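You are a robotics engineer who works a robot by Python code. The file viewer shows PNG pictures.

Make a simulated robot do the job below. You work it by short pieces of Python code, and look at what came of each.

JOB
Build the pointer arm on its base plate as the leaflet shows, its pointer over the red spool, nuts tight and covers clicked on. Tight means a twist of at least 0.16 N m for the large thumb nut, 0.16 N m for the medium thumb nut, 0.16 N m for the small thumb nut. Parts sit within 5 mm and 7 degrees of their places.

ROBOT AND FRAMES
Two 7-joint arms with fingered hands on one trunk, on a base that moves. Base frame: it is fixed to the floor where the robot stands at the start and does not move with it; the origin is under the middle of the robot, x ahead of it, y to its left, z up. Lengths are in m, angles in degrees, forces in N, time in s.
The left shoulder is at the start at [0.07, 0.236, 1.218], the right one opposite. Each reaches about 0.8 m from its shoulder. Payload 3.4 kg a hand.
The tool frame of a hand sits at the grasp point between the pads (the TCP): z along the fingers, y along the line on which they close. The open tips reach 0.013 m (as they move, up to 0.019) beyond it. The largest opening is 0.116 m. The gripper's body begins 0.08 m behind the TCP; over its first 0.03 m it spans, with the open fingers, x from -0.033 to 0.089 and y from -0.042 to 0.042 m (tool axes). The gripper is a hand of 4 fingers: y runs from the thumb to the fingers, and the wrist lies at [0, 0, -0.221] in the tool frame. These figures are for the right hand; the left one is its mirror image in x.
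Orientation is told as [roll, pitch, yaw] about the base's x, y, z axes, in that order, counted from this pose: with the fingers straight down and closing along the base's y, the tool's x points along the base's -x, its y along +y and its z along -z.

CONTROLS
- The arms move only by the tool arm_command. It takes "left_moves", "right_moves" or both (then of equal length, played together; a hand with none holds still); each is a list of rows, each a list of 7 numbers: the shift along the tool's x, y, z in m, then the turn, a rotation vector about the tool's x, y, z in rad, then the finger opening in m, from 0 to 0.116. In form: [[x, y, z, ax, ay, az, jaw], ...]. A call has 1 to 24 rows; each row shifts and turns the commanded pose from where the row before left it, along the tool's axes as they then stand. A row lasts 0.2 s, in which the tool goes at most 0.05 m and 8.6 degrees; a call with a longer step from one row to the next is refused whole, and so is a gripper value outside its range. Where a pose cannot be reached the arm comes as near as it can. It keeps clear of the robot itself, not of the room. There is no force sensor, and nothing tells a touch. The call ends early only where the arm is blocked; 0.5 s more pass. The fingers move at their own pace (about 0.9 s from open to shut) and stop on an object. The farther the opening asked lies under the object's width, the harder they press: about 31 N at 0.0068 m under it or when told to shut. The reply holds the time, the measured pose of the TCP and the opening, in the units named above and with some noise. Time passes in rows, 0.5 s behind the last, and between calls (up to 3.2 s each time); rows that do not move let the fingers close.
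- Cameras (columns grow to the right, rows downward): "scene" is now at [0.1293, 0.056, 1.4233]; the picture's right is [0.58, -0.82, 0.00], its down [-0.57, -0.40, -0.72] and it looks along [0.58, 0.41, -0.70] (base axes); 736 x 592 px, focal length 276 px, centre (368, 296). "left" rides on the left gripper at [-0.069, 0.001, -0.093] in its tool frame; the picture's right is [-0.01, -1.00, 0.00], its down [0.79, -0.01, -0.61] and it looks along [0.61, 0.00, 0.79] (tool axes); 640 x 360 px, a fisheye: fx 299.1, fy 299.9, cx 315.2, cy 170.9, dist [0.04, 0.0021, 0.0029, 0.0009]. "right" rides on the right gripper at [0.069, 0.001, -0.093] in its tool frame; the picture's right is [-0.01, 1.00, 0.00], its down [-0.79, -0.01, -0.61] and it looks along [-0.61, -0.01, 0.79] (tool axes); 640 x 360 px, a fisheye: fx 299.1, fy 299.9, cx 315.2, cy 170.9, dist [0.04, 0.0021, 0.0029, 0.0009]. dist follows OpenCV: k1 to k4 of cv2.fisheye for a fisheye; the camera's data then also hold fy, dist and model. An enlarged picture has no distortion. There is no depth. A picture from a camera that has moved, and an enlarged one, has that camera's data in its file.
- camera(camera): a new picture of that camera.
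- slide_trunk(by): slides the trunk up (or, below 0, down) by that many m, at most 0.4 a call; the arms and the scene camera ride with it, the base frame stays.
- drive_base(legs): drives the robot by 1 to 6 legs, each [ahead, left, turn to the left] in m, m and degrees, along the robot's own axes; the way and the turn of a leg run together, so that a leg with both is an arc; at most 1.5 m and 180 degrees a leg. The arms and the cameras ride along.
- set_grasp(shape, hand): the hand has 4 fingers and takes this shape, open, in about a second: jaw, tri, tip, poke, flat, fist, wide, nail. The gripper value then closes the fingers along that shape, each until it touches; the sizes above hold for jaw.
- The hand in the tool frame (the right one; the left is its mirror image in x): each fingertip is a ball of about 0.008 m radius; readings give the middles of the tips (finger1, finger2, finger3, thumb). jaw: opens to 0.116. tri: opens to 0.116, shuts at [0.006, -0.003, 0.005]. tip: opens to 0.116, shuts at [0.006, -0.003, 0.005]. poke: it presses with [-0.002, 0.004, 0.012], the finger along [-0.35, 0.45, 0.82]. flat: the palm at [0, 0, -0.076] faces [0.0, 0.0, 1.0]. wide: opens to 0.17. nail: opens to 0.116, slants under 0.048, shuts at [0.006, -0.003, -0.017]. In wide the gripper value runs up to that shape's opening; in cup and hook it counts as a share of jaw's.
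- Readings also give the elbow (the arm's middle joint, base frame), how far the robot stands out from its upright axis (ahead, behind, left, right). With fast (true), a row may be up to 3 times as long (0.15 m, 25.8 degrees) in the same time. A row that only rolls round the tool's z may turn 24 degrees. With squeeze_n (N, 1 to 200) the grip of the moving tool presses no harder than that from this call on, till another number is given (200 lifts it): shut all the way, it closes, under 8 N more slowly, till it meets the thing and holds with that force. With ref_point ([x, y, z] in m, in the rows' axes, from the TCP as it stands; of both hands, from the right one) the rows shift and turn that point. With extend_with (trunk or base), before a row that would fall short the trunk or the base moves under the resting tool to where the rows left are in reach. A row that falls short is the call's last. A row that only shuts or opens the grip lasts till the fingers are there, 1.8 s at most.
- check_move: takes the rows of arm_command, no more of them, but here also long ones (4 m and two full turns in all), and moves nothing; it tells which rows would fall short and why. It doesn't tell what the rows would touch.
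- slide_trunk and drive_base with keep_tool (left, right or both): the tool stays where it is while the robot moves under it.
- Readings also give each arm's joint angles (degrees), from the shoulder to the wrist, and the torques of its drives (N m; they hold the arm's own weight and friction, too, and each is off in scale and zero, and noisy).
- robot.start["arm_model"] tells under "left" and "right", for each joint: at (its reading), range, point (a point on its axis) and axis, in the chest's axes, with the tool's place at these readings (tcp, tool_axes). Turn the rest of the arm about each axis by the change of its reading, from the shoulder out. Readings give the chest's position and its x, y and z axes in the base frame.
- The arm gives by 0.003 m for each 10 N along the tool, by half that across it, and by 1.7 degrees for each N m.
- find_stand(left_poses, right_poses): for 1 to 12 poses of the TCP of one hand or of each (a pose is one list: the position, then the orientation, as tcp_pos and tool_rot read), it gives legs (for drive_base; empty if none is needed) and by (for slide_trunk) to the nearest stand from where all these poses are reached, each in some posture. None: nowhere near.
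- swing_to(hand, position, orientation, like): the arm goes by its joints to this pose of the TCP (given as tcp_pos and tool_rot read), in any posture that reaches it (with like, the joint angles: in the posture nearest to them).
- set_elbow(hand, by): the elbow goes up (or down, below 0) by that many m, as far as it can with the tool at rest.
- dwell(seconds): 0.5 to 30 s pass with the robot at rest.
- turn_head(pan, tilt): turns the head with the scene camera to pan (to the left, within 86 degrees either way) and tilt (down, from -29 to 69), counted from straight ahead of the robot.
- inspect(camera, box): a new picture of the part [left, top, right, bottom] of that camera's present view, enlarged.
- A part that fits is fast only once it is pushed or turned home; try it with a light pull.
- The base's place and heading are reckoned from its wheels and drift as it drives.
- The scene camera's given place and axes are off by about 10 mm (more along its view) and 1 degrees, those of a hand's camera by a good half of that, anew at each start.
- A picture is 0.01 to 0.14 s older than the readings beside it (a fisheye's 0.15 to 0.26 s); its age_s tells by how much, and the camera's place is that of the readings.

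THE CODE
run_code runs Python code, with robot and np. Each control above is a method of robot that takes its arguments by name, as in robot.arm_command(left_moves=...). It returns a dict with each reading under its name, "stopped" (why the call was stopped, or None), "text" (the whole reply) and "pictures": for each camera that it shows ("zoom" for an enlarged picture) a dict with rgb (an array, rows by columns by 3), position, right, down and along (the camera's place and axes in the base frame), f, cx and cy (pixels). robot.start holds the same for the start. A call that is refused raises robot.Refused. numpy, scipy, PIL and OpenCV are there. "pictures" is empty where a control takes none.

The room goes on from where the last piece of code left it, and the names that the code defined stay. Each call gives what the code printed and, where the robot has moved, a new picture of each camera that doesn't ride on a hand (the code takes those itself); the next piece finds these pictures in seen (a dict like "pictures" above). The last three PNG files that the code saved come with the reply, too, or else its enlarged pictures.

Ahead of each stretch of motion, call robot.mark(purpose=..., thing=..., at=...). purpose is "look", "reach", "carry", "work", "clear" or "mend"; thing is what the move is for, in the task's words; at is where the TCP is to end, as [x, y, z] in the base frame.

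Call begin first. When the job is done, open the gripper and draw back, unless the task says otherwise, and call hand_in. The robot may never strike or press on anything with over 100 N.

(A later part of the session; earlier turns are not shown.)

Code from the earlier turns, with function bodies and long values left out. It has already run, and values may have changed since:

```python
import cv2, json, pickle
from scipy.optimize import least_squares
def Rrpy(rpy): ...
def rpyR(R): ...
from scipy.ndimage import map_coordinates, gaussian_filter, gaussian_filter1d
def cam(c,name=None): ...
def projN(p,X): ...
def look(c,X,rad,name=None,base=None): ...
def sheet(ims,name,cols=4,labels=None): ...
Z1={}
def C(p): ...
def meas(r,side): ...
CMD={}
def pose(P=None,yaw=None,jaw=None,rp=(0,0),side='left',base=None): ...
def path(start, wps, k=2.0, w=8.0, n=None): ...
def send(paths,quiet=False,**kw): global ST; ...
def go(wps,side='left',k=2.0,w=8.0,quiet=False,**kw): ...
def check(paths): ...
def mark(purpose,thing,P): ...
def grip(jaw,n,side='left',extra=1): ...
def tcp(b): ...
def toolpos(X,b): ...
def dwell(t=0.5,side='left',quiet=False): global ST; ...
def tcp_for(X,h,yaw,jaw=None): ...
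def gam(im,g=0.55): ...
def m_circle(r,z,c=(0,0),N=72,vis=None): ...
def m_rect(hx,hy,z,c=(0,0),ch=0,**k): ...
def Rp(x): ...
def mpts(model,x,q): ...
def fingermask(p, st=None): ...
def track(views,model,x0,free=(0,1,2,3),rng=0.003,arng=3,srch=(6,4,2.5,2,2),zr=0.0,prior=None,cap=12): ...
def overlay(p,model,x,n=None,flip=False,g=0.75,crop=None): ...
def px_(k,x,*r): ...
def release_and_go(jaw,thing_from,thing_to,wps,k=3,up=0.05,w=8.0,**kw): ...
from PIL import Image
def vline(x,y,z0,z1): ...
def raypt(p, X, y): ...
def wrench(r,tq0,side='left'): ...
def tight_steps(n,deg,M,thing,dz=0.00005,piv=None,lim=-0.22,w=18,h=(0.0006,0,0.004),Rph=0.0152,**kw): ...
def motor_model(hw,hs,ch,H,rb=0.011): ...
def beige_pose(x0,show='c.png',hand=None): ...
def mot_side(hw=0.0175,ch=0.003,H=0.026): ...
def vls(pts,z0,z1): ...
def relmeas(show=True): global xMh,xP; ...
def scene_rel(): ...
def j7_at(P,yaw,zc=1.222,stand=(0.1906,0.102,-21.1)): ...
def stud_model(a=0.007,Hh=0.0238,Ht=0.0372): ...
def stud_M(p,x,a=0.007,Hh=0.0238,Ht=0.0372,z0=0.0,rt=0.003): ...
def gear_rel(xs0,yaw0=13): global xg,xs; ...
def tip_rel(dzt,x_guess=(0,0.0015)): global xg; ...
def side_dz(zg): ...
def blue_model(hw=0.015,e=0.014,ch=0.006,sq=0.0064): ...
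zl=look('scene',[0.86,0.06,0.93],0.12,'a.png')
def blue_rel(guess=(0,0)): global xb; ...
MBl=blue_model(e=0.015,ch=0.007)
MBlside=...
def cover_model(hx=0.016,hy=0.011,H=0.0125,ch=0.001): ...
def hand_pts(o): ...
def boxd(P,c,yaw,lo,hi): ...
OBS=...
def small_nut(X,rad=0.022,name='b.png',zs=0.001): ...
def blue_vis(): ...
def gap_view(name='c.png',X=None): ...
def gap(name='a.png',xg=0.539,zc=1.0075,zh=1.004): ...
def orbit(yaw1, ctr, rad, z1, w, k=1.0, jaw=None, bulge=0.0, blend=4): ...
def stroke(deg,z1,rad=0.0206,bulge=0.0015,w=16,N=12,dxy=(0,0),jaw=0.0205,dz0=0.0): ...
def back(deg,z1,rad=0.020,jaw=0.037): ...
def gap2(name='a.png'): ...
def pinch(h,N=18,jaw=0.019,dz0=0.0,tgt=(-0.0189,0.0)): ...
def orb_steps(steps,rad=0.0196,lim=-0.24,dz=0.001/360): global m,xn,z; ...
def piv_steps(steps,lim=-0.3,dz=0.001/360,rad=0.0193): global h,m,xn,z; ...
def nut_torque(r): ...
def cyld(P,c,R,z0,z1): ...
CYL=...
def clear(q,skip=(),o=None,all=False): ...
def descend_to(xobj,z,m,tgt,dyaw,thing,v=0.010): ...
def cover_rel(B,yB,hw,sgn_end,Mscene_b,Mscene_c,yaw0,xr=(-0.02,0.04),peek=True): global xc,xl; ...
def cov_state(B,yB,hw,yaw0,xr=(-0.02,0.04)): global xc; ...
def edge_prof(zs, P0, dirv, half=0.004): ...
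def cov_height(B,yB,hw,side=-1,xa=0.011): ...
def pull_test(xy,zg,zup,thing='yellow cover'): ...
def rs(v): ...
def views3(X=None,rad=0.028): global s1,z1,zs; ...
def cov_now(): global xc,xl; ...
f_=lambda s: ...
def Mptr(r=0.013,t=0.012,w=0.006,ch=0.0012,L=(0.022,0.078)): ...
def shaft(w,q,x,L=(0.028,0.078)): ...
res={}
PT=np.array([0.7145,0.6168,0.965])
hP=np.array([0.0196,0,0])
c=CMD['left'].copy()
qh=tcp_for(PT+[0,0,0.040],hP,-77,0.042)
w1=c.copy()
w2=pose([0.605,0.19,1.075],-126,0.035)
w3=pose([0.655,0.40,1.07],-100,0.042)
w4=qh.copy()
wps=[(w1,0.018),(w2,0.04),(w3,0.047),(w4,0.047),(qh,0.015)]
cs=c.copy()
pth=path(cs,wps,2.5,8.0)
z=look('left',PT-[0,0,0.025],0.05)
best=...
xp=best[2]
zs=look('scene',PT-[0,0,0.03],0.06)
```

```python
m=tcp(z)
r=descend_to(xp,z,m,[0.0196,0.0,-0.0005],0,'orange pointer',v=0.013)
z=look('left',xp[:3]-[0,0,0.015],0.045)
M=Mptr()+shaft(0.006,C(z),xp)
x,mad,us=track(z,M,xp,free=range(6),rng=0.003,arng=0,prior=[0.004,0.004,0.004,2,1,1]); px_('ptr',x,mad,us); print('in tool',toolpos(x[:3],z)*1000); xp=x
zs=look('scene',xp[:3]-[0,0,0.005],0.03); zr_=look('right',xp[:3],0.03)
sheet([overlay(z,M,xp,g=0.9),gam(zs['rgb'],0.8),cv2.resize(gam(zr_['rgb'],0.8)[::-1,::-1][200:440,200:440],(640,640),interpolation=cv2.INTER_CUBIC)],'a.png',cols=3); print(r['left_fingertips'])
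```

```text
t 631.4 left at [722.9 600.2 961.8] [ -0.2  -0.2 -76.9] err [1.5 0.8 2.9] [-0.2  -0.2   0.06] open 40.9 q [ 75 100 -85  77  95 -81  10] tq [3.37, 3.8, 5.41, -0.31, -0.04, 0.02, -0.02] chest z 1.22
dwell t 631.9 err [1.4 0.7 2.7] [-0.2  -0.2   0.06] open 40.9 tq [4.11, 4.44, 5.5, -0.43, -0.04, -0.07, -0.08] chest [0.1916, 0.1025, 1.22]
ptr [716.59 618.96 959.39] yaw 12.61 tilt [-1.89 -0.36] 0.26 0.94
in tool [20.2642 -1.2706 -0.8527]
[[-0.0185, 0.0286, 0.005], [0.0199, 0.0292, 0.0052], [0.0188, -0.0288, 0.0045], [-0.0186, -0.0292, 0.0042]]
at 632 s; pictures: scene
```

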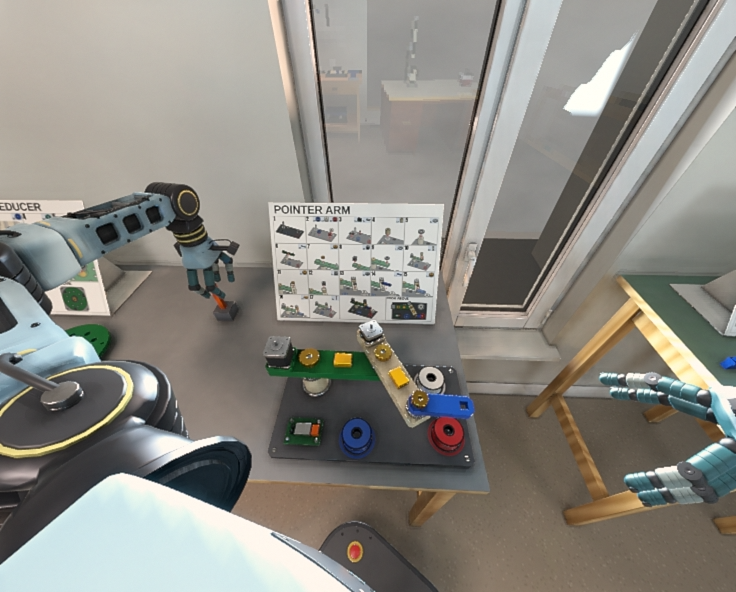

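View /workdir/runs/start0/a.png

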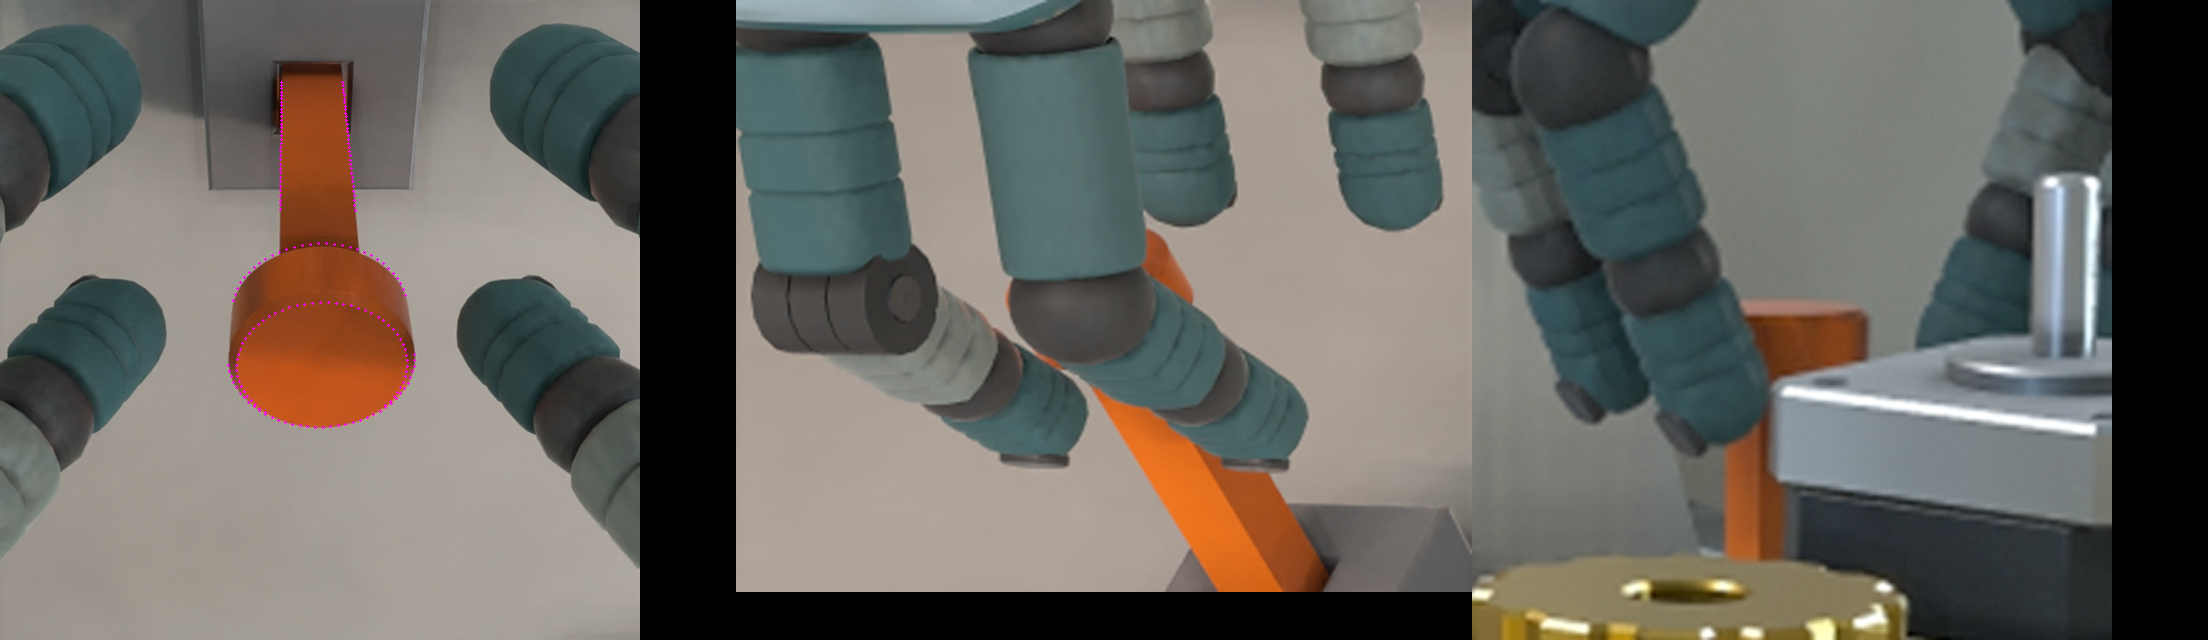

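```python
def fit_dims(p,x0,free,pri,dims0=(13,12,6,1.2),S=3):
    q=C(p); im=gaussian_filter(gam(p['rgb'],0.7).astype(np.float32),(0.8,0.8,0)); d=np.array(dims0,float); x=x0.copy(); fm=fingermask(p)
    mk=lambda d:[m_circle(d[0]/1e3,-d[3]/1e3,vis='in'),m_circle(d[0]/1e3,-d[1]/1e3,vis='out')]+shaft(d[2]/1e3,q,x0,L=(0.035,0.075))+[vline(*(d[0]/1e3*np.array([np.cos(a),np.sin(a)])),-0.010,-0.002) for a in sil]
    v=Rp(x0).T@(q['position']-x0[:3]); a0=np.arctan2(v[1],v[0]); da=np.arccos(0.013/np.hypot(v[0],v[1])); sil=[a0+da,a0-da]
    for it in range(4):
        M=mk(d); P,T=mpts(M,x,q); R=Rp(x); w=P@R.T+x[:3]; a=projN(q,w); t=projN(q,w+1e-4*T@R.T)-a; t/=np.linalg.norm(t,axis=1)[:,None]; n=np.c_[-t[:,1],t[:,0]]
        s=np.arange(-S,S+0.01,0.25); Sx=a[:,None]+n[:,None]*s[None,:,None]
        val=np.stack([map_coordinates(im[...,c],[Sx[...,1].ravel(),Sx[...,0].ravel()],order=1,mode='nearest') for c in range(3)],-1).reshape(len(a),len(s),3)
        g=np.linalg.norm(np.gradient(val,axis=1),axis=-1); j=g.argmax(1); e=a+n*s[j][:,None]; ok=(g.max(1)>0.8)&(j>0)&(j<len(s)-1)
        i=np.clip(a.round().astype(int),0,[fm.shape[1]-1,fm.shape[0]-1]); ok&=~fm[i[:,1],i[:,0]]
        # linear dependence of points on dims
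        def pts(dd):
            Pq=P.copy(); rad=np.hypot(P[:,0],P[:,1]); head=np.abs(rad-d[0]/1e3)<1e-5
            Pq[head,:2]*=dd[0]/d[0]; Pq[~head,:2]*=dd[2]/d[2]; bot=head&(np.abs(P[:,2]+d[1]/1e3)<1e-6); Pq[bot,2]=-dd[1]/1e3; return Pq
        sc=np.array([1e-3]*3+[1]*3)
        def rs(u):
            y=x.copy(); y[list(free)]=u[:len(free)]*sc[list(free)]; dd=np.r_[u[len(free):],d[3]]
            return np.r_[((projN(q,pts(dd)@Rp(y).T+y[:3])-e)*n).sum(1)[ok],((y-x0)/np.array(pri))[list(free)]]
        so=least_squares(rs,np.r_[x[list(free)]/sc[list(free)],d[:3]],loss='cauchy',f_scale=0.6); x[list(free)]=so.x[:len(free)]*sc[list(free)]; d[:3]=so.x[len(free):]
    return x,d,np.median(np.abs(so.fun)),ok.mean()
for key in ('S20','SB','scene','right'):
    p=Z1[('ptr',key)]; x0=np.r_[PT[:2],0.9636,13,-1.5,-0.5]; x0,_,_=track(p,Mptr()+shaft(0.006,C(p),x0),x0,free=(0,1,3,4,5),rng=0.003,arng=0,prior=[0.003,0.003,0.003,1,1,1])
    x,d,mad,us=fit_dims(p,x0,(0,1,3,4,5),[0.003,0.003,0.003,0.3,1,1],S=4); print(key,np.round(x[:3]*1000,1),np.round(x[3:],1),np.round(d,2),round(mad,2),round(us,2))
x,d,mad,us=fit_dims(z,xp,(0,1,3,4,5),[0.003,0.003,0.003,0.3,1,1],S=4); print('hand',np.round(x[:3]*1000,1),np.round(x[3:],1),np.round(d,2),round(mad,2),round(us,2))
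# side view: head top against the nails
zr_=look('right',xp[:3],0.03); Image.fromarray(cv2.resize(gam(zr_['rgb'],0.8)[::-1,::-1][220:420,200:400],(1200,1200),interpolation=cv2.INTER_CUBIC)).save('b.png'); print(zr_['f'],np.linalg.norm(xp[:3]-zr_['position']),zr_['position'])
```

```text
S20 [713.8 617.8 963.6] [13.  -1.5 -0.6] [13.04 10.73  6.    1.2 ] 0.22 0.99
SB [713.7 617.6 963.6] [13.1 -1.2 -0.9] [12.82 10.76  5.97  1.2 ] 0.27 1.0
scene [713.6 616.1 963.6] [13.  -0.4 -1.5] [13.03 10.6   5.98  1.2 ] 0.24 1.0
right [714.2 614.8 963.6] [12.9  0.7 -1.5] [12.92 10.49  5.93  1.2 ] 0.06 1.0
hand [716.6 619.  959.4] [12.6 -2.2 -0.4] [12.98 10.95  6.    1.2 ] 0.24 1.0
2387.5 0.940998316745331 [ 0.529  -0.2963  1.0716]
at 632 s; pictures: b.png
```

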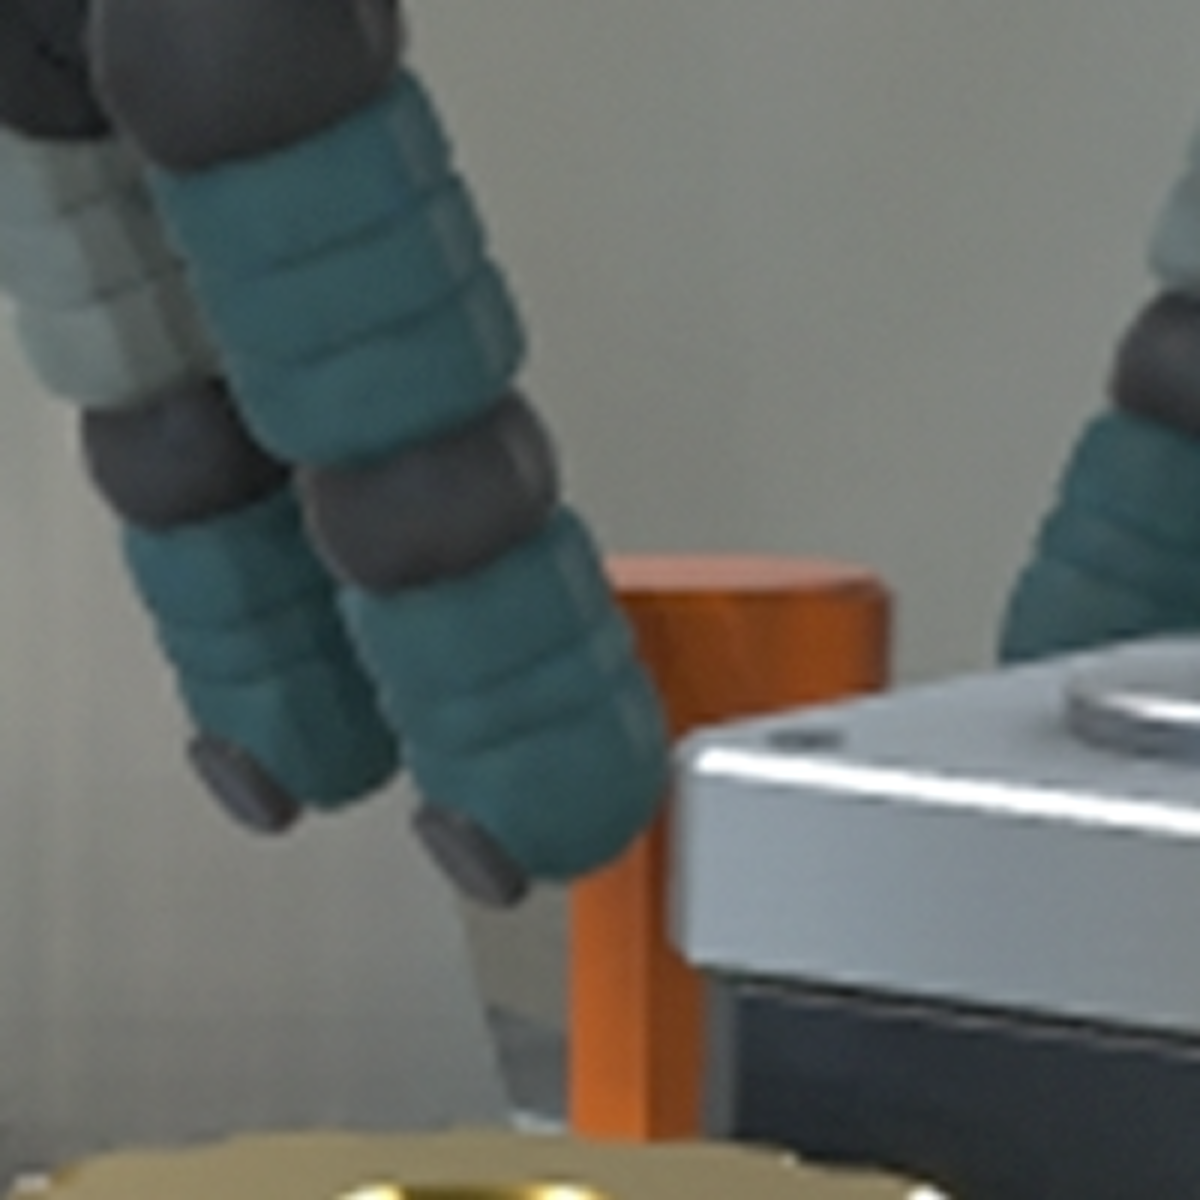

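```python
c=CMD['left'].copy(); mark('reach','orange pointer',c)
r=grip(0.0205,12); print(r['left_fingertips'])
z=look('left',xp[:3]-[0,0,0.015],0.045)
M=Mptr(t=0.0113)+shaft(0.006,C(z),xp)
x,mad,us=track(z,M,xp,free=range(6),rng=0.002,arng=0,prior=[0.003,0.003,0.003,2,1,1]); px_('ptr',x,mad,us); hh=toolpos(x[:3],z); print('in tool',hh*1000); o1=overlay(z,M,x,g=0.9)
if abs(hh[0]-0.020)<0.0025 and 0.019<meas(r,'left')[6]<0.027:
    m=tcp(z); hP=hh; RrelP=Rrpy(m[3:6]).T@Rp(x)
    c=CMD['left'].copy(); u1=c.copy(); u1[:3]+=Rp(x)[:,2]*0.034; u2=u1.copy(); u2[2]+=0.03
    mark('carry','orange pointer',u2); r=go([(u1,0.011),(u2,0.018)],k=2); print(r['left_fingertips'])
    m=tcp(cam('left')); Xh=m[:3]+Rrpy(m[3:6])@hP
    z=look('left',Xh-[0,0,0.04],0.05); zs=look('scene',Xh-[0,0,0.08],0.075)
    sheet([o1,gam(z['rgb'],0.9),gam(zs['rgb'],0.8)],'a.png',cols=3)
else: sheet([o1],'a.png',cols=1)
```

```text
t 633.6 left at [722.7 600.1 962.1] [ -0.1  -0.2 -76.9] err [1.3 0.7 3.2] [-0.1  -0.2   0.06] open 20.1 q [ 75 100 -85  77  95 -81  10] tq [3.92, 3.26, 5.48, -0.7, 0.0, -0.05, -0.1] chest z 1.22
[[-0.019, 0.0185, 0.0041], [0.0196, 0.0202, 0.0046], [0.0191, -0.0196, 0.0059], [-0.0184, -0.0188, 0.0052]]
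ptr [717.72 619.73 959.54] yaw 12.18 tilt [-2.38 -0.12] 0.19 0.96
in tool [20.8035  0.0998 -0.4686]
t 635.6 left at [ 723.7  602.4 1024.2] [ -0.1  -0.2 -76.9] err [2.4 1.6 1.3] [-0.1  -0.2   0.06] open 20.4 q [ 77 100 -75  77  92 -92  10] tq [4.07, 2.98, 5.97, -0.13, -0.02, -0.11, -0.03] chest z 1.22
[[-0.0191, 0.0174, 0.0042], [0.0191, 0.0196, 0.005], [0.0194, -0.0187, 0.0048], [-0.0184, -0.0188, 0.0052]]
at 636 s; pictures: scene
```

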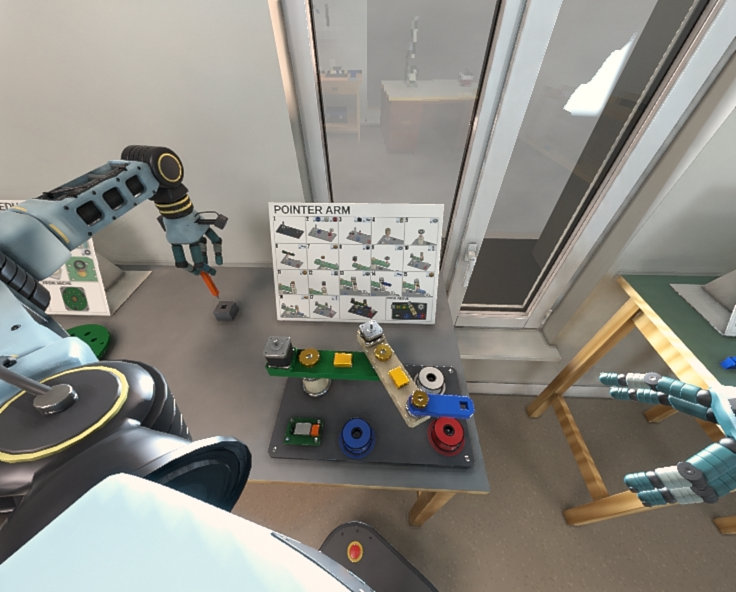

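View /workdir/runs/start0/a.png

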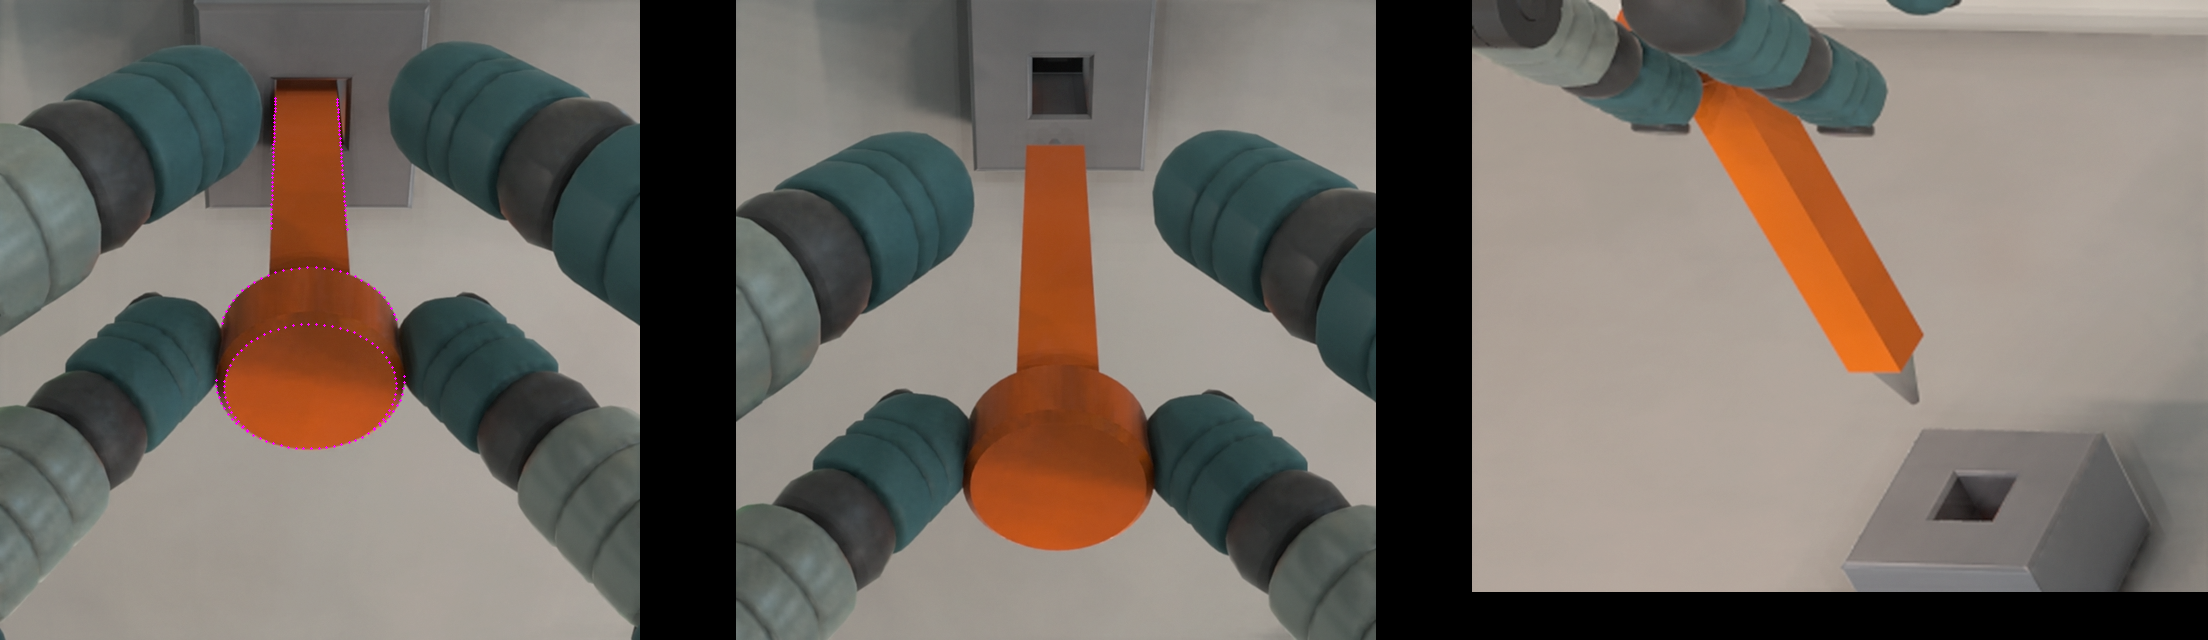

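```python
z=look('left',Xh-[0,0,0.02],0.045)
x0=np.r_[Xh,12.2,-2.3,0]; M=Mptr(t=0.0113)+shaft(0.006,C(z),x0,L=(0.028,0.085))
x,mad,us=track(z,M,x0,free=range(6),rng=0.002,arng=0,prior=[0.003,0.003,0.003,2,2,2]); px_('ptr',x,mad,us); print('in tool',toolpos(x[:3],z)*1000); xp=x
SB_=np.array([0.5355,0.0816,1.004])
zs=look('scene',[0.545,0.045,0.99],0.06); xbl,mad,us=track(zs,MBl,np.r_[SB_,-79,2.6,0.4],free=(0,1,3),rng=0.003,arng=3); px_('blue scene',xbl,mad,us); print('hole',(xbl[:3]+Rp(xbl)@[0.07,0,0])*1000)
sr=look('right',[0.548,0.03,1.0],0.04); print(len(MBlside),[ (np.round(e['P'].min(0)*1000,1),np.round(e['P'].max(0)*1000,1)) for e in MBlside])
sheet([overlay(z,M,x,g=0.9),overlay(zs,MBl,xbl,g=0.8),overlay(sr,MBl,xbl,flip=True)],'b.png',cols=3)
```

```text
ptr [ 718.83  622.71 1024.29] yaw 12.65 tilt [-2.13  0.3 ] 0.13 0.94
in tool [21.0013  0.204  -0.6419]
blue scene [ 536.99   80.24 1004.  ] yaw -78.35 tilt [2.6 0.4] 0.72 0.82
hole [ 551.1011   11.7556 1000.7914]
8 [(array([ 78.6, -14.4,  -0.5]), array([85. , 14.4, -0.5])), (array([ 78.6, -14.4, -13.6]), array([ 85. ,  14.4, -13.6])), (array([ 78. , -15. , -12.4]), array([ 78. , -15. ,  -1.6])), (array([ 85. ,  -8. , -12.4]), array([85. , -8. , -1.6])), (array([ 85. ,   8. , -12.4]), array([85. ,  8. , -1.6])), (array([ 78. ,  15. , -12.4]), array([78. , 15. , -1.6])), (array([-8.5, -7.7,  0. ]), array([8.5, 7.7, 0. ])), (array([63.6, -6.4,  0. ]), array([76.4,  6.4,  0. ]))]
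at 636 s; pictures: none, as the robot has not moved
```

View /workdir/runs/start0/b.png

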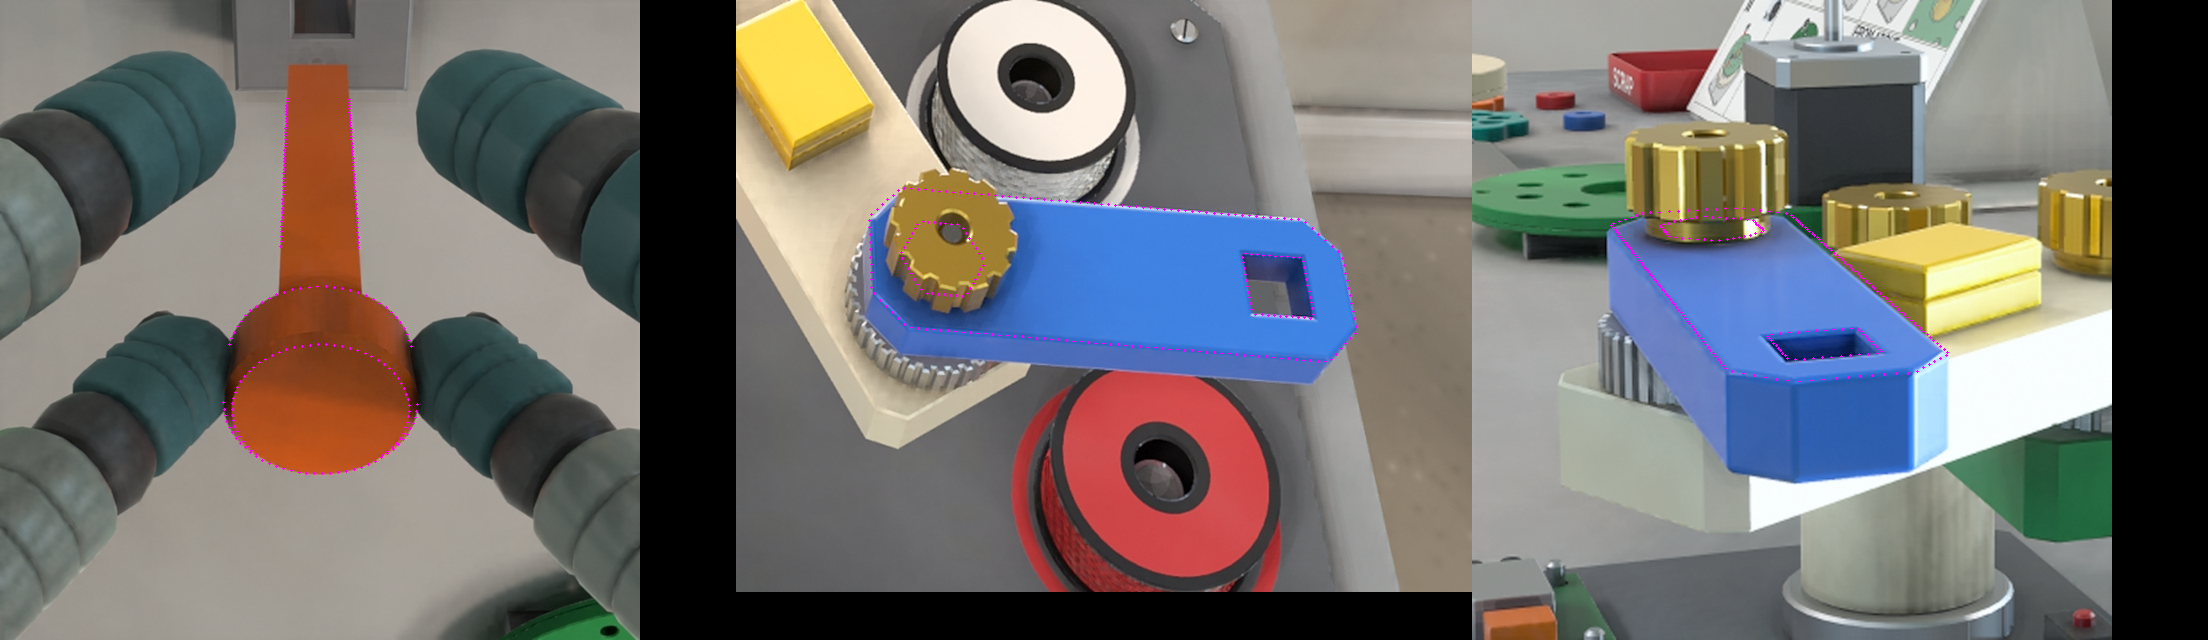

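```python
zs=look('scene',xp[:3]-[0,0,0.06],0.055)
xs0,mad,us=track(zs,shaft(0.006,C(zs),xp,L=(0.035,0.09)),xp,free=(0,1),rng=0.003,arng=0); px_('shaft scene',xs0,mad,us)
im=gam(zs['rgb'],0.8).copy()
for L in np.arange(0.09,0.1181,0.004):
    a=projN(C(zs),xs0[:3]+Rp(xs0)@[0,0,-L])[0]; b=projN(C(zs),xs0[:3]+Rp(xs0)@[-0.006,-0.006,-L])[0]
    cv2.circle(im,tuple(np.round(a).astype(int)),1,(0,0,255),-1); cv2.circle(im,tuple(np.round(b).astype(int)),1,(0,255,0),-1)
z2=look('left',xp[:3]-[0,0,0.09],0.02); im2=gam(z2['rgb'],0.8).copy()
for L in np.arange(0.09,0.1181,0.004):
    a=projN(C(z2),xp[:3]+Rp(xp)@[0,0,-L])[0]; b=projN(C(z2),xp[:3]+Rp(xp)@[-0.006,-0.006,-L])[0]
    cv2.circle(im2,tuple(np.round(a).astype(int)),2,(0,0,255),-1); cv2.circle(im2,tuple(np.round(b).astype(int)),2,(0,255,0),-1)
sheet([cv2.resize(im[300:592,380:672],(876,876),interpolation=cv2.INTER_CUBIC),im2],'a.png',cols=2)
```

```text
shaft scene [ 721.61  625.75 1024.29] yaw 12.65 tilt [-2.13  0.3 ] 0.27 1.0
at 636 s; pictures: a.png
```

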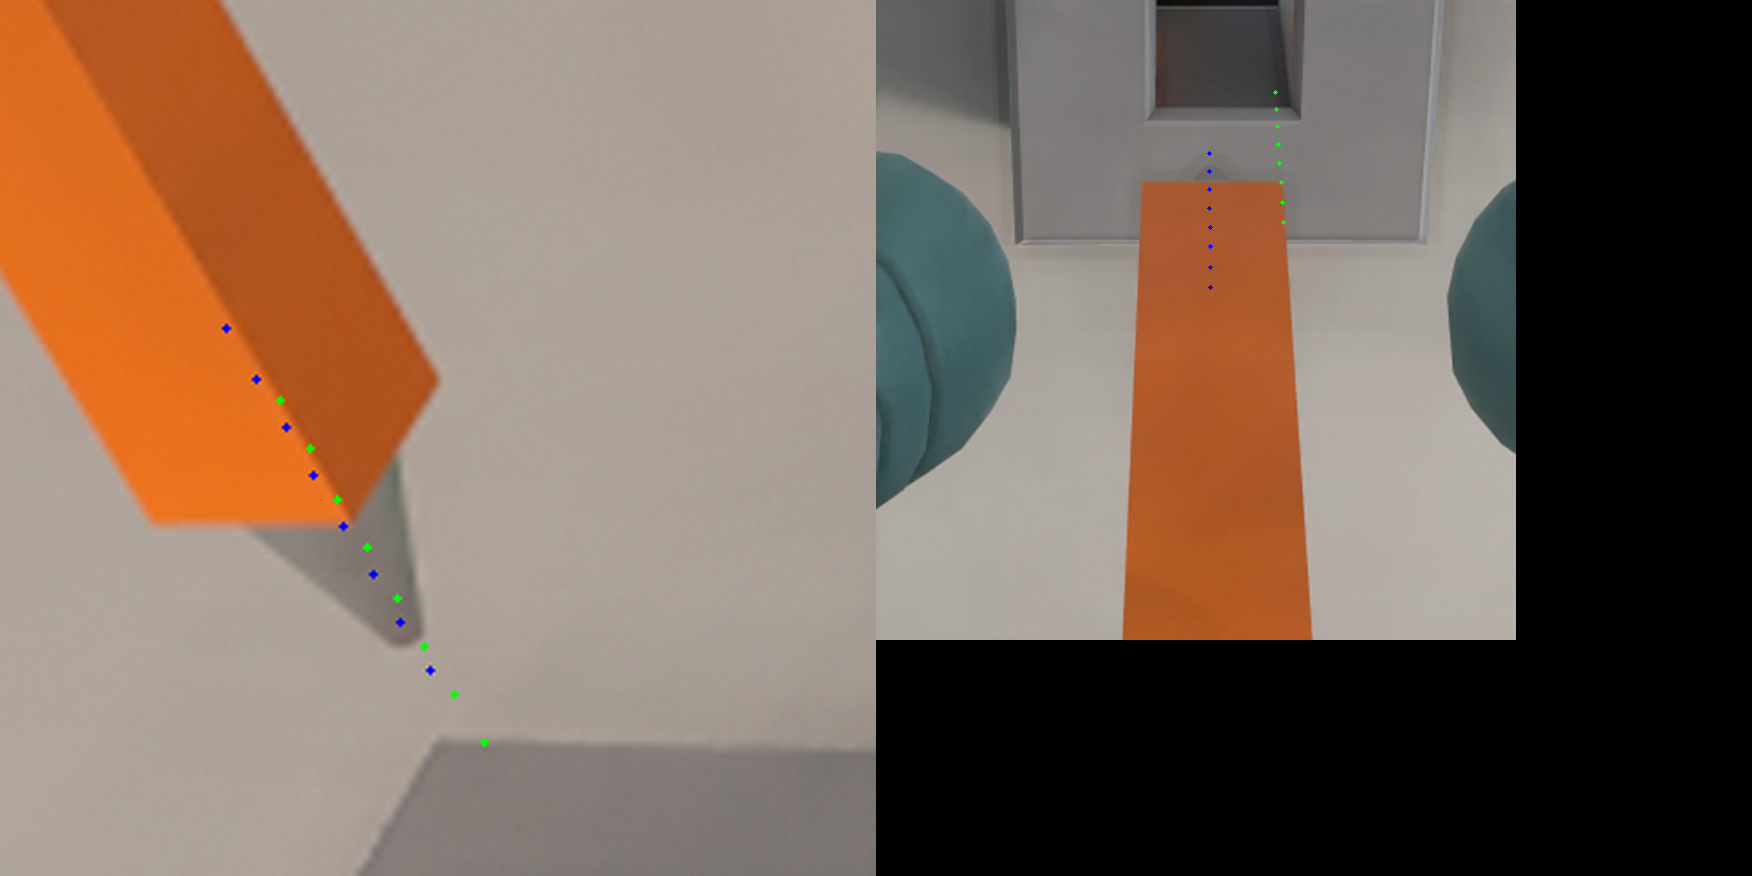

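```python
m=tcp(z); hP=toolpos(xp[:3],z); RrelP=Rrpy(m[3:6]).T@Rp(xp)
HO=np.array([0.5511,0.0120,1.001]); Rw=Rp(np.r_[0,0,0,11.8,2.0,0.3])
Rt=Rw@RrelP.T; head=HO+Rw@[0,0,0.114+0.009]
qh=np.r_[head-Rt@hP-[0.0005,0.0005,0.003],rpyR(Rt),CMD['left'][6]]; print(qh)
c=CMD['left'].copy()
def via(P,f): 
    q=c+(qh-c)*f; q[:3]=P; return q
wps=[(via([0.712,0.555,1.075],0.1),0.035),(via([0.672,0.42,1.135],0.3),0.045),(via([0.615,0.2,1.155],0.7),0.045),(via(qh[:3]+[0.006,0.025,0.032],1),0.04),(via(qh[:3]+[0,0,0.014],1),0.018),(qh,0.01)]
pth=path(c,wps,3); print(len(pth)); check({'left':pth})
def tipclear(q):
    P=q[:3]+(hP+np.outer(np.linspace(0.06,0.114,10),RrelP@[0,0,-1]))@Rrpy(q[3:6]).T
    o={k:boxd(P,*v).min() for k,v in OBS.items()}; o.update({k:cyld(P,*v).min() for k,v in CYL.items()}); k=min(o,key=o.get); return (round(float(o[k])*1000),k)
print([tipclear(q) for q in pth]); print([clear(q) for q in pth][::3])
```

```text
[  0.5554  -0.0133   1.1189   0.7052   3.6746 -77.9286   0.0205]
22
check 22 rows: every row is in reach
left fingertips at the last pose, as now bent (base frame): [[0.573, -0.029, 1.118], [0.566, 0.008, 1.12], [0.529, 0.001, 1.12], [0.538, -0.036, 1.118]]
[(266, 'green'), (255, 'green'), (235, 'green'), (205, 'motL'), (170, 'motL'), (133, 'motL'), (99, 'motL'), (72, 'motL'), (56, 'motL'), (47, 'motL'), (69, 'motL'), (50, 'motS'), (38, 'motS'), (44, 'nutM'), (51, 'nutS'), (29, 'nutS'), (31, 'nutS'), (26, 'blue'), (17, 'blue'), (9, 'blue'), (4, 'blue'), (2, 'blue')]
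[(107.3, 'leaf'), (108.3, 'leaf'), (129.9, 'shL'), (123.2, 'shL'), (115.1, 'shS'), (117.3, 'nutS'), (115.2, 'blue'), (100.5, 'blue')]
at 636 s; pictures: scene
```

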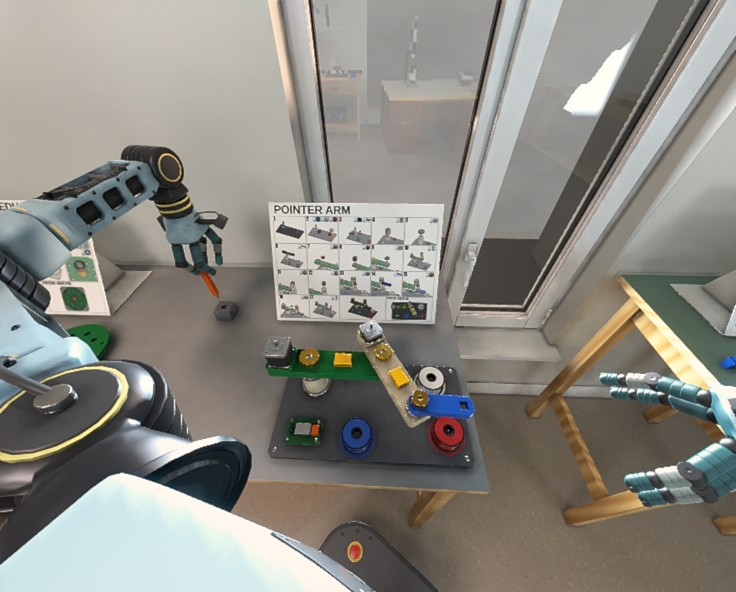

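```python
mark('carry','orange pointer',qh)
r=send({'left':pth}); r=dwell(0.5); tq0=r['left_joint torques']; print(r['left_fingertips'])
def Mend(q,x,L1=0.098):
    M=shaft(0.006,q,x,L=(0.05,L1))+[m_rect(0.006,0.006,-L1,vis='out',step=0.0008)]; return M
def ptr_views(name='a.png'):
    global xp,xbl,z,zl,zs,sr,m,xps,xbs,xpr,xbr
    m=tcp(cam('left')); Rt=Rrpy(m[3:6]); Xh=m[:3]+Rt@hP
    v=least_squares(lambda v:(Rp(np.r_[0,0,0,v])-Rt@RrelP).ravel(),[12,0,0]).x; x0=np.r_[Xh,v]
    z=look('left',Xh-[0,0,0.03],0.05); M=Mptr(t=0.0113)+Mend(C(z),x0)
    xp,mad,us=track(z,M,x0,free=range(6),rng=0.002,arng=0,prior=[0.003,0.003,0.003,2,2,2]); px_('ptr',xp,mad,us); print('in tool',toolpos(xp[:3],z)*1000)
    zl=look('left',HO+[-0.003,0.012,0],0.04)
    xbl,mad,us=track(zl,MBl2,xbl,free=(0,1,2,3),rng=0.003,arng=2,prior=[0.003,0.003,0.003,2,2,2]); px_('blue hand',xbl,mad,us)
    return M
MBl2=[MBl[0],MBl[2]]
M=ptr_views()
Rb=Rp(xbl); hole=xbl[:3]+Rb@[0.07,0,0]; print('hole',hole*1000,'hand: tip-hole in link frame',Rb.T@(xp[:3]+Rp(xp)@[0,0,-0.114]-hole)*1000,'end',Rb.T@(xp[:3]+Rp(xp)@[0,0,-0.098]-hole)*1000,'yaw',xp[3]-90-xbl[3])
zs=look('scene',HO+[0,0,0.015],0.035); sr=look('right',HO+[0,0,0.015],0.035)
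sheet([overlay(z,M,xp,g=0.9),overlay(dict(zl,rgb=overlay(zl,MBl2,xbl,g=0.9)),M,xp,g=1),gam(zs['rgb'],0.8),gam(sr['rgb'],0.8)[::-1,::-1]],'a.png',cols=2)
```

```text
t 641.2 left at [ 556.   -12.3 1123.5] [  0.9   3.3 -77.8] err [0.6 0.9 4.6] [ 0.19 -0.37  0.09] open 20.5 q [108  21 -86 104 110 -99 117] tq [10.93, 1.39, 5.61, -1.5, 0.0, -0.09, -0.03] chest z 1.2196
dwell t 642.0 err [0.6 0.8 4.7] [ 0.19 -0.37  0.09] open 20.4 tq [11.17, 0.88, 5.52, -1.64, 0.0, -0.11, -0.07] chest [0.1929, 0.0989, 1.2196]
[[-0.0191, 0.0174, 0.0042], [0.0186, 0.019, 0.0048], [0.0184, -0.0177, 0.0047], [-0.0184, -0.0188, 0.0052]]
ptr [ 553.29    8.58 1126.7 ] yaw 12.05 tilt [0.96 0.98] 0.15 0.93
in tool [20.7318  1.0228 -1.2806]
blue hand [ 537.87   80.13 1004.31] yaw -78.15 tilt [2.6 0.4] 0.29 0.66
hole [ 552.2191   11.6889 1001.102 ] hand: tip-hole in link frame [ 0.4519 -1.0693 11.6698] end [ 0.0374 -0.8179 27.6624] yaw 0.1996802572599563
at 642 s; pictures: scene, a.png
```

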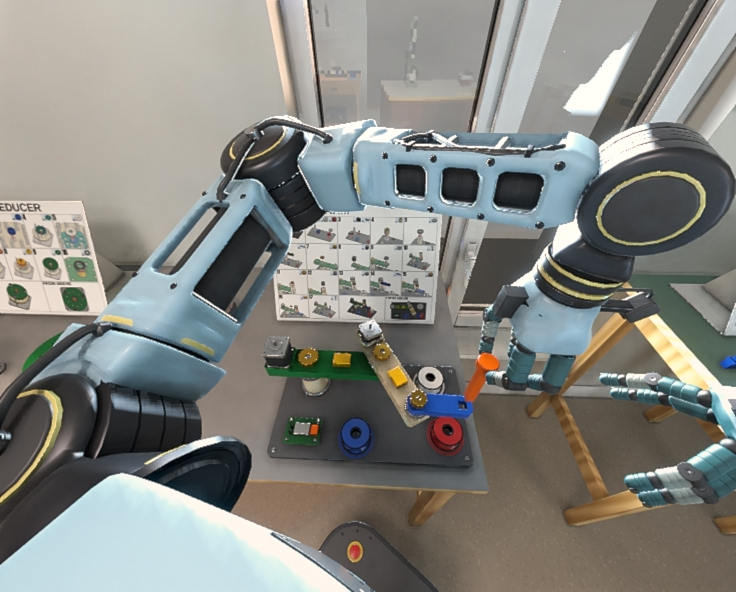

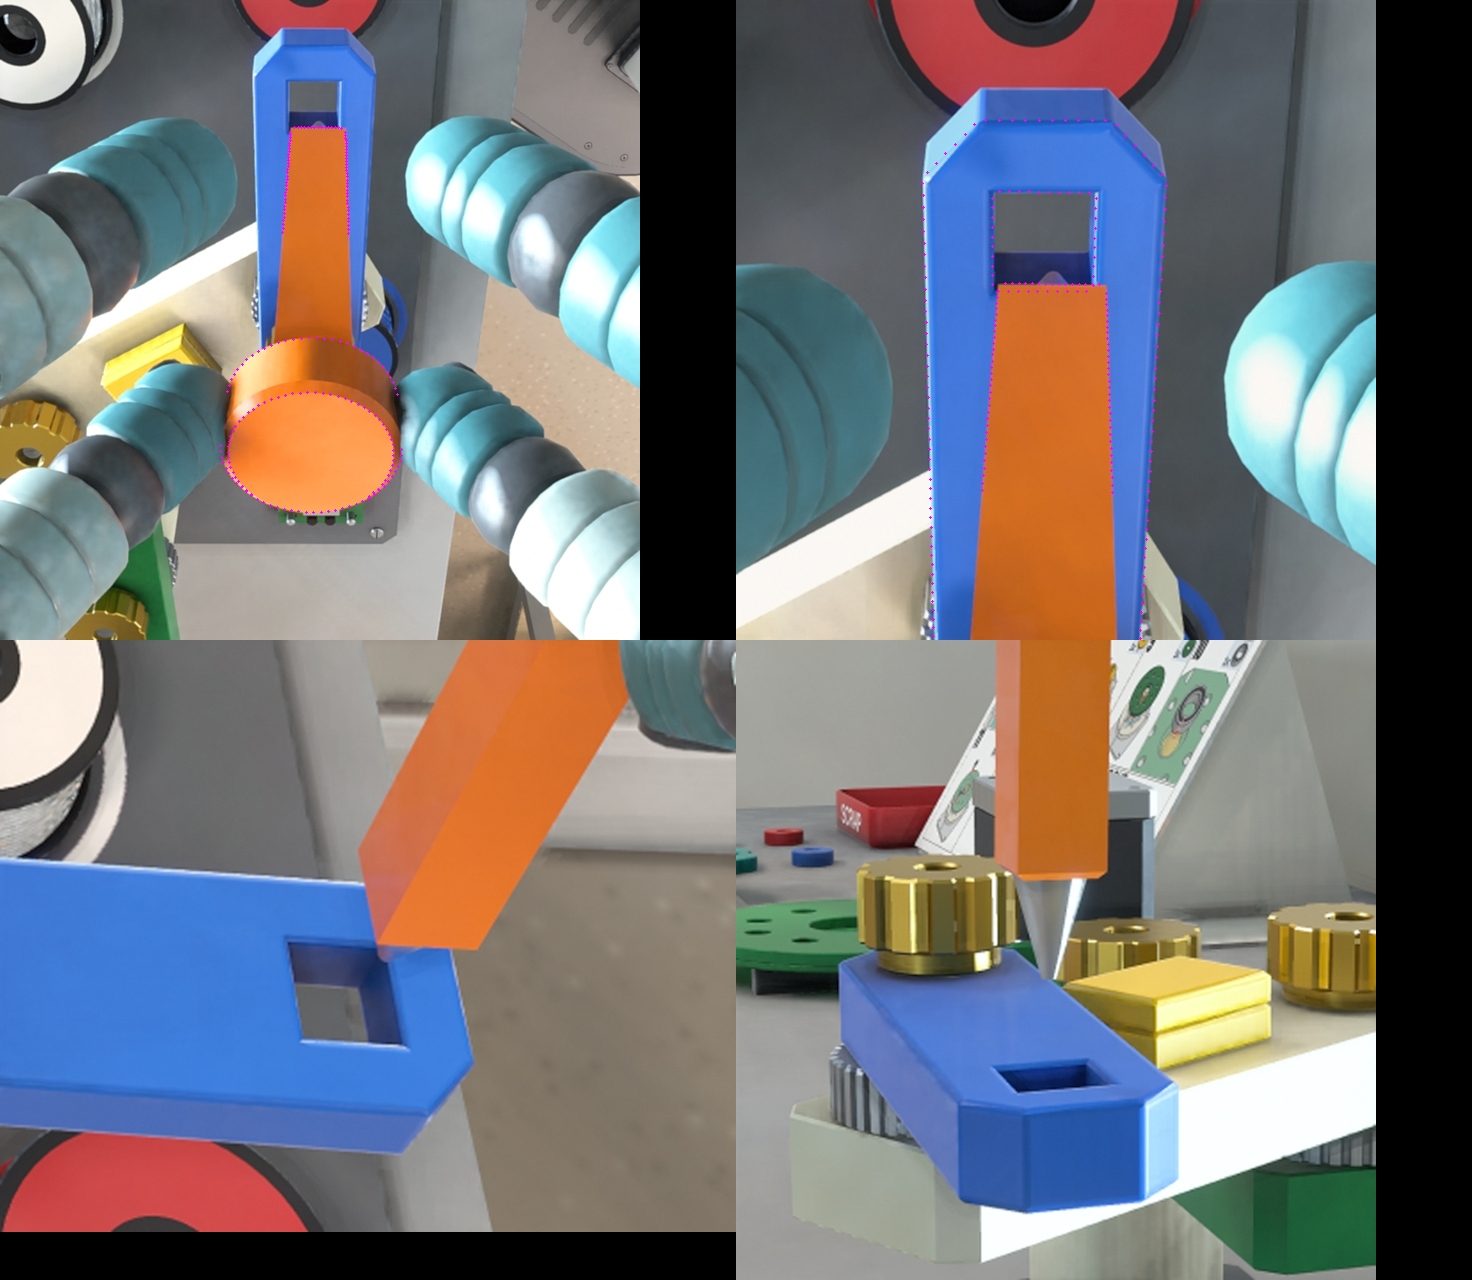

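```python
def cross():
    global zs,sr
    zs=look('scene',HO+[0,0,0.015],0.035); sr=look('right',HO+[0,0,0.015],0.035)
    Rb=Rp(xbl); out=[]; ims=[]
    for p,Mb,nm in ((zs,MBl2,'scene'),(sr,MBlside[:6]+[MBlside[7]],'side')):
        Me=Mend(C(p),xp,0.0975)
        if nm=='scene': fr=(0,1)
        else: fr=(0,2)
        b,mad,us=track(p,Mb,xbl,free=fr,rng=0.002 if nm=='scene' else 0,arng=0,srch=(12,8,5,3,2) if nm=='side' else (6,4,2.5,2,2)); px_('link '+nm,b,mad,us)
        x0=xp.copy(); x0[:3]+=b[:3]-xbl[:3]
        a,mad,us=track(p,Me,x0,free=fr,rng=0.002 if nm=='scene' else 0,arng=0,srch=(12,8,5,3,2) if nm=='side' else (6,4,2.5,2,2)); px_('ptr '+nm,a,mad,us)
        d=Rb.T@(a[:3]+Rp(a)@[0,0,-0.098]-b[:3]-Rb@[0.07,0,0]); print(nm,'end-hole',np.round(d*1000,2)); out.append(d)
        ims.append(overlay(dict(p,rgb=overlay(p,Mb,b,g=0.8)),Me,a,g=1,flip=nm=='side'))
    return out,ims
o,ims=cross(); sheet(ims,'a.png',cols=2)
```

```text
link scene [ 536.2    80.32 1004.31] yaw -78.15 tilt [2.6 0.4] 0.93 0.61
ptr scene [ 552.54    7.95 1126.7 ] yaw 12.05 tilt [0.96 0.98] 0.33 1.0
scene end-hole [ 1.04 -0.09 27.71]
link side [ 536.28   80.13 1003.88] yaw -78.15 tilt [2.6 0.4] 0.62 0.66
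ptr side [ 552.05    8.58 1125.93] yaw 12.05 tilt [0.96 0.98] 0.32 0.71
side end-hole [ 0.13 -0.47 27.33]
at 642 s; pictures: a.png
```

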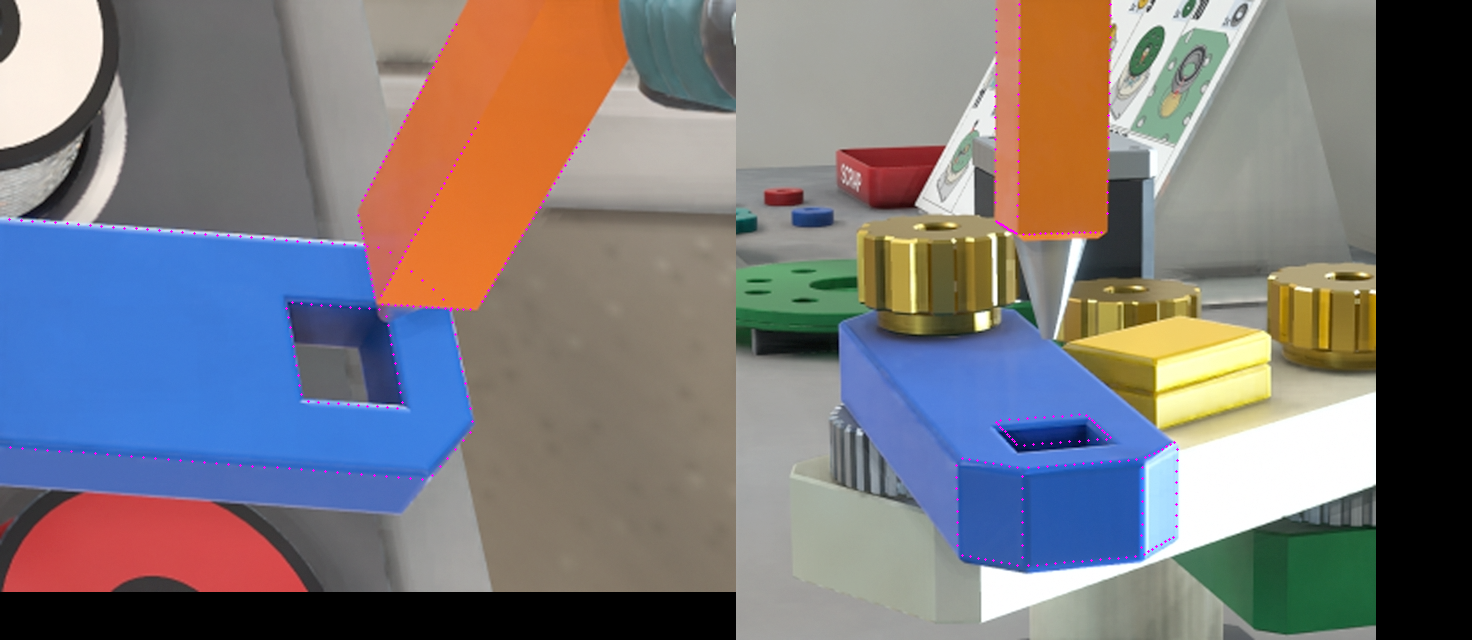

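```python
Rb=Rp(xbl); c=CMD['left'].copy(); hP=toolpos(xp[:3],z); RrelP=Rrpy(m[3:6]).T@Rp(xp)
q=c.copy(); q[:3]+=Rb@[-0.0007,0.0006,-0.0245]
mark('carry','orange pointer',q)
r=go([(q,0.008)],k=1.5); r=dwell(0.5); print(wrench(r,tq0))
M=ptr_views()
Rb=Rp(xbl); hole=xbl[:3]+Rb@[0.07,0,0]; print('hand: end',Rb.T@(xp[:3]+Rp(xp)@[0,0,-0.098]-hole)*1000,'yaw',xp[3]-90-xbl[3])
o,ims=cross(); sheet([overlay(dict(zl,rgb=overlay(zl,MBl2,xbl,g=0.9)),M,xp,g=1)]+ims,'a.png',cols=3)
sheet([gam(zs['rgb'],0.8),gam(sr['rgb'],0.8)[::-1,::-1]],'b.png',cols=2)
```

```text
t 643.6 left at [ 557.4  -10.9 1098.7] [  0.9   3.3 -77.8] err [1.7 0.4 4.2] [ 0.19 -0.37  0.09] open 20.4 q [106  22 -88 106 107 -97 117] tq [11.06, 0.95, 5.52, -1.46, 0.01, -0.08, -0.06] chest z 1.2196
dwell t 644.1 err [1.7 0.4 4.3] [ 0.19 -0.37  0.09] open 20.4 tq [11.35, 1.19, 5.52, -1.19, -0.01, -0.09, -0.1] chest [0.1929, 0.0989, 1.2196]
[ 0.27 -0.12  0.21  0.03  0.05  0.04]
ptr [ 553.11   10.08 1101.12] yaw 12.11 tilt [1.2  0.43] 0.37 0.7
in tool [20.787   0.1444 -1.299 ]
blue hand [ 537.51   80.46 1003.59] yaw -77.29 tilt [2.6 0.4] 0.17 0.61
hand: end [-0.1341 -0.5234  2.761 ] yaw -0.6059058236910175
link scene [ 536.78   79.96 1003.59] yaw -77.29 tilt [2.6 0.4] 0.69 0.52
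ptr scene [ 554.63    8.76 1101.12] yaw 12.11 tilt [1.2  0.43] 0.38 1.0
scene end-hole [1.16 1.49 2.81]
link side [ 536.57   80.46 1003.61] yaw -77.29 tilt [2.6 0.4] 0.81 0.72
ptr side [ 553.56   10.08 1101.14] yaw 12.11 tilt [1.2  0.43] 0.73 0.87
side end-hole [0.17 0.83 2.77]
at 644 s; pictures: scene, b.png
```

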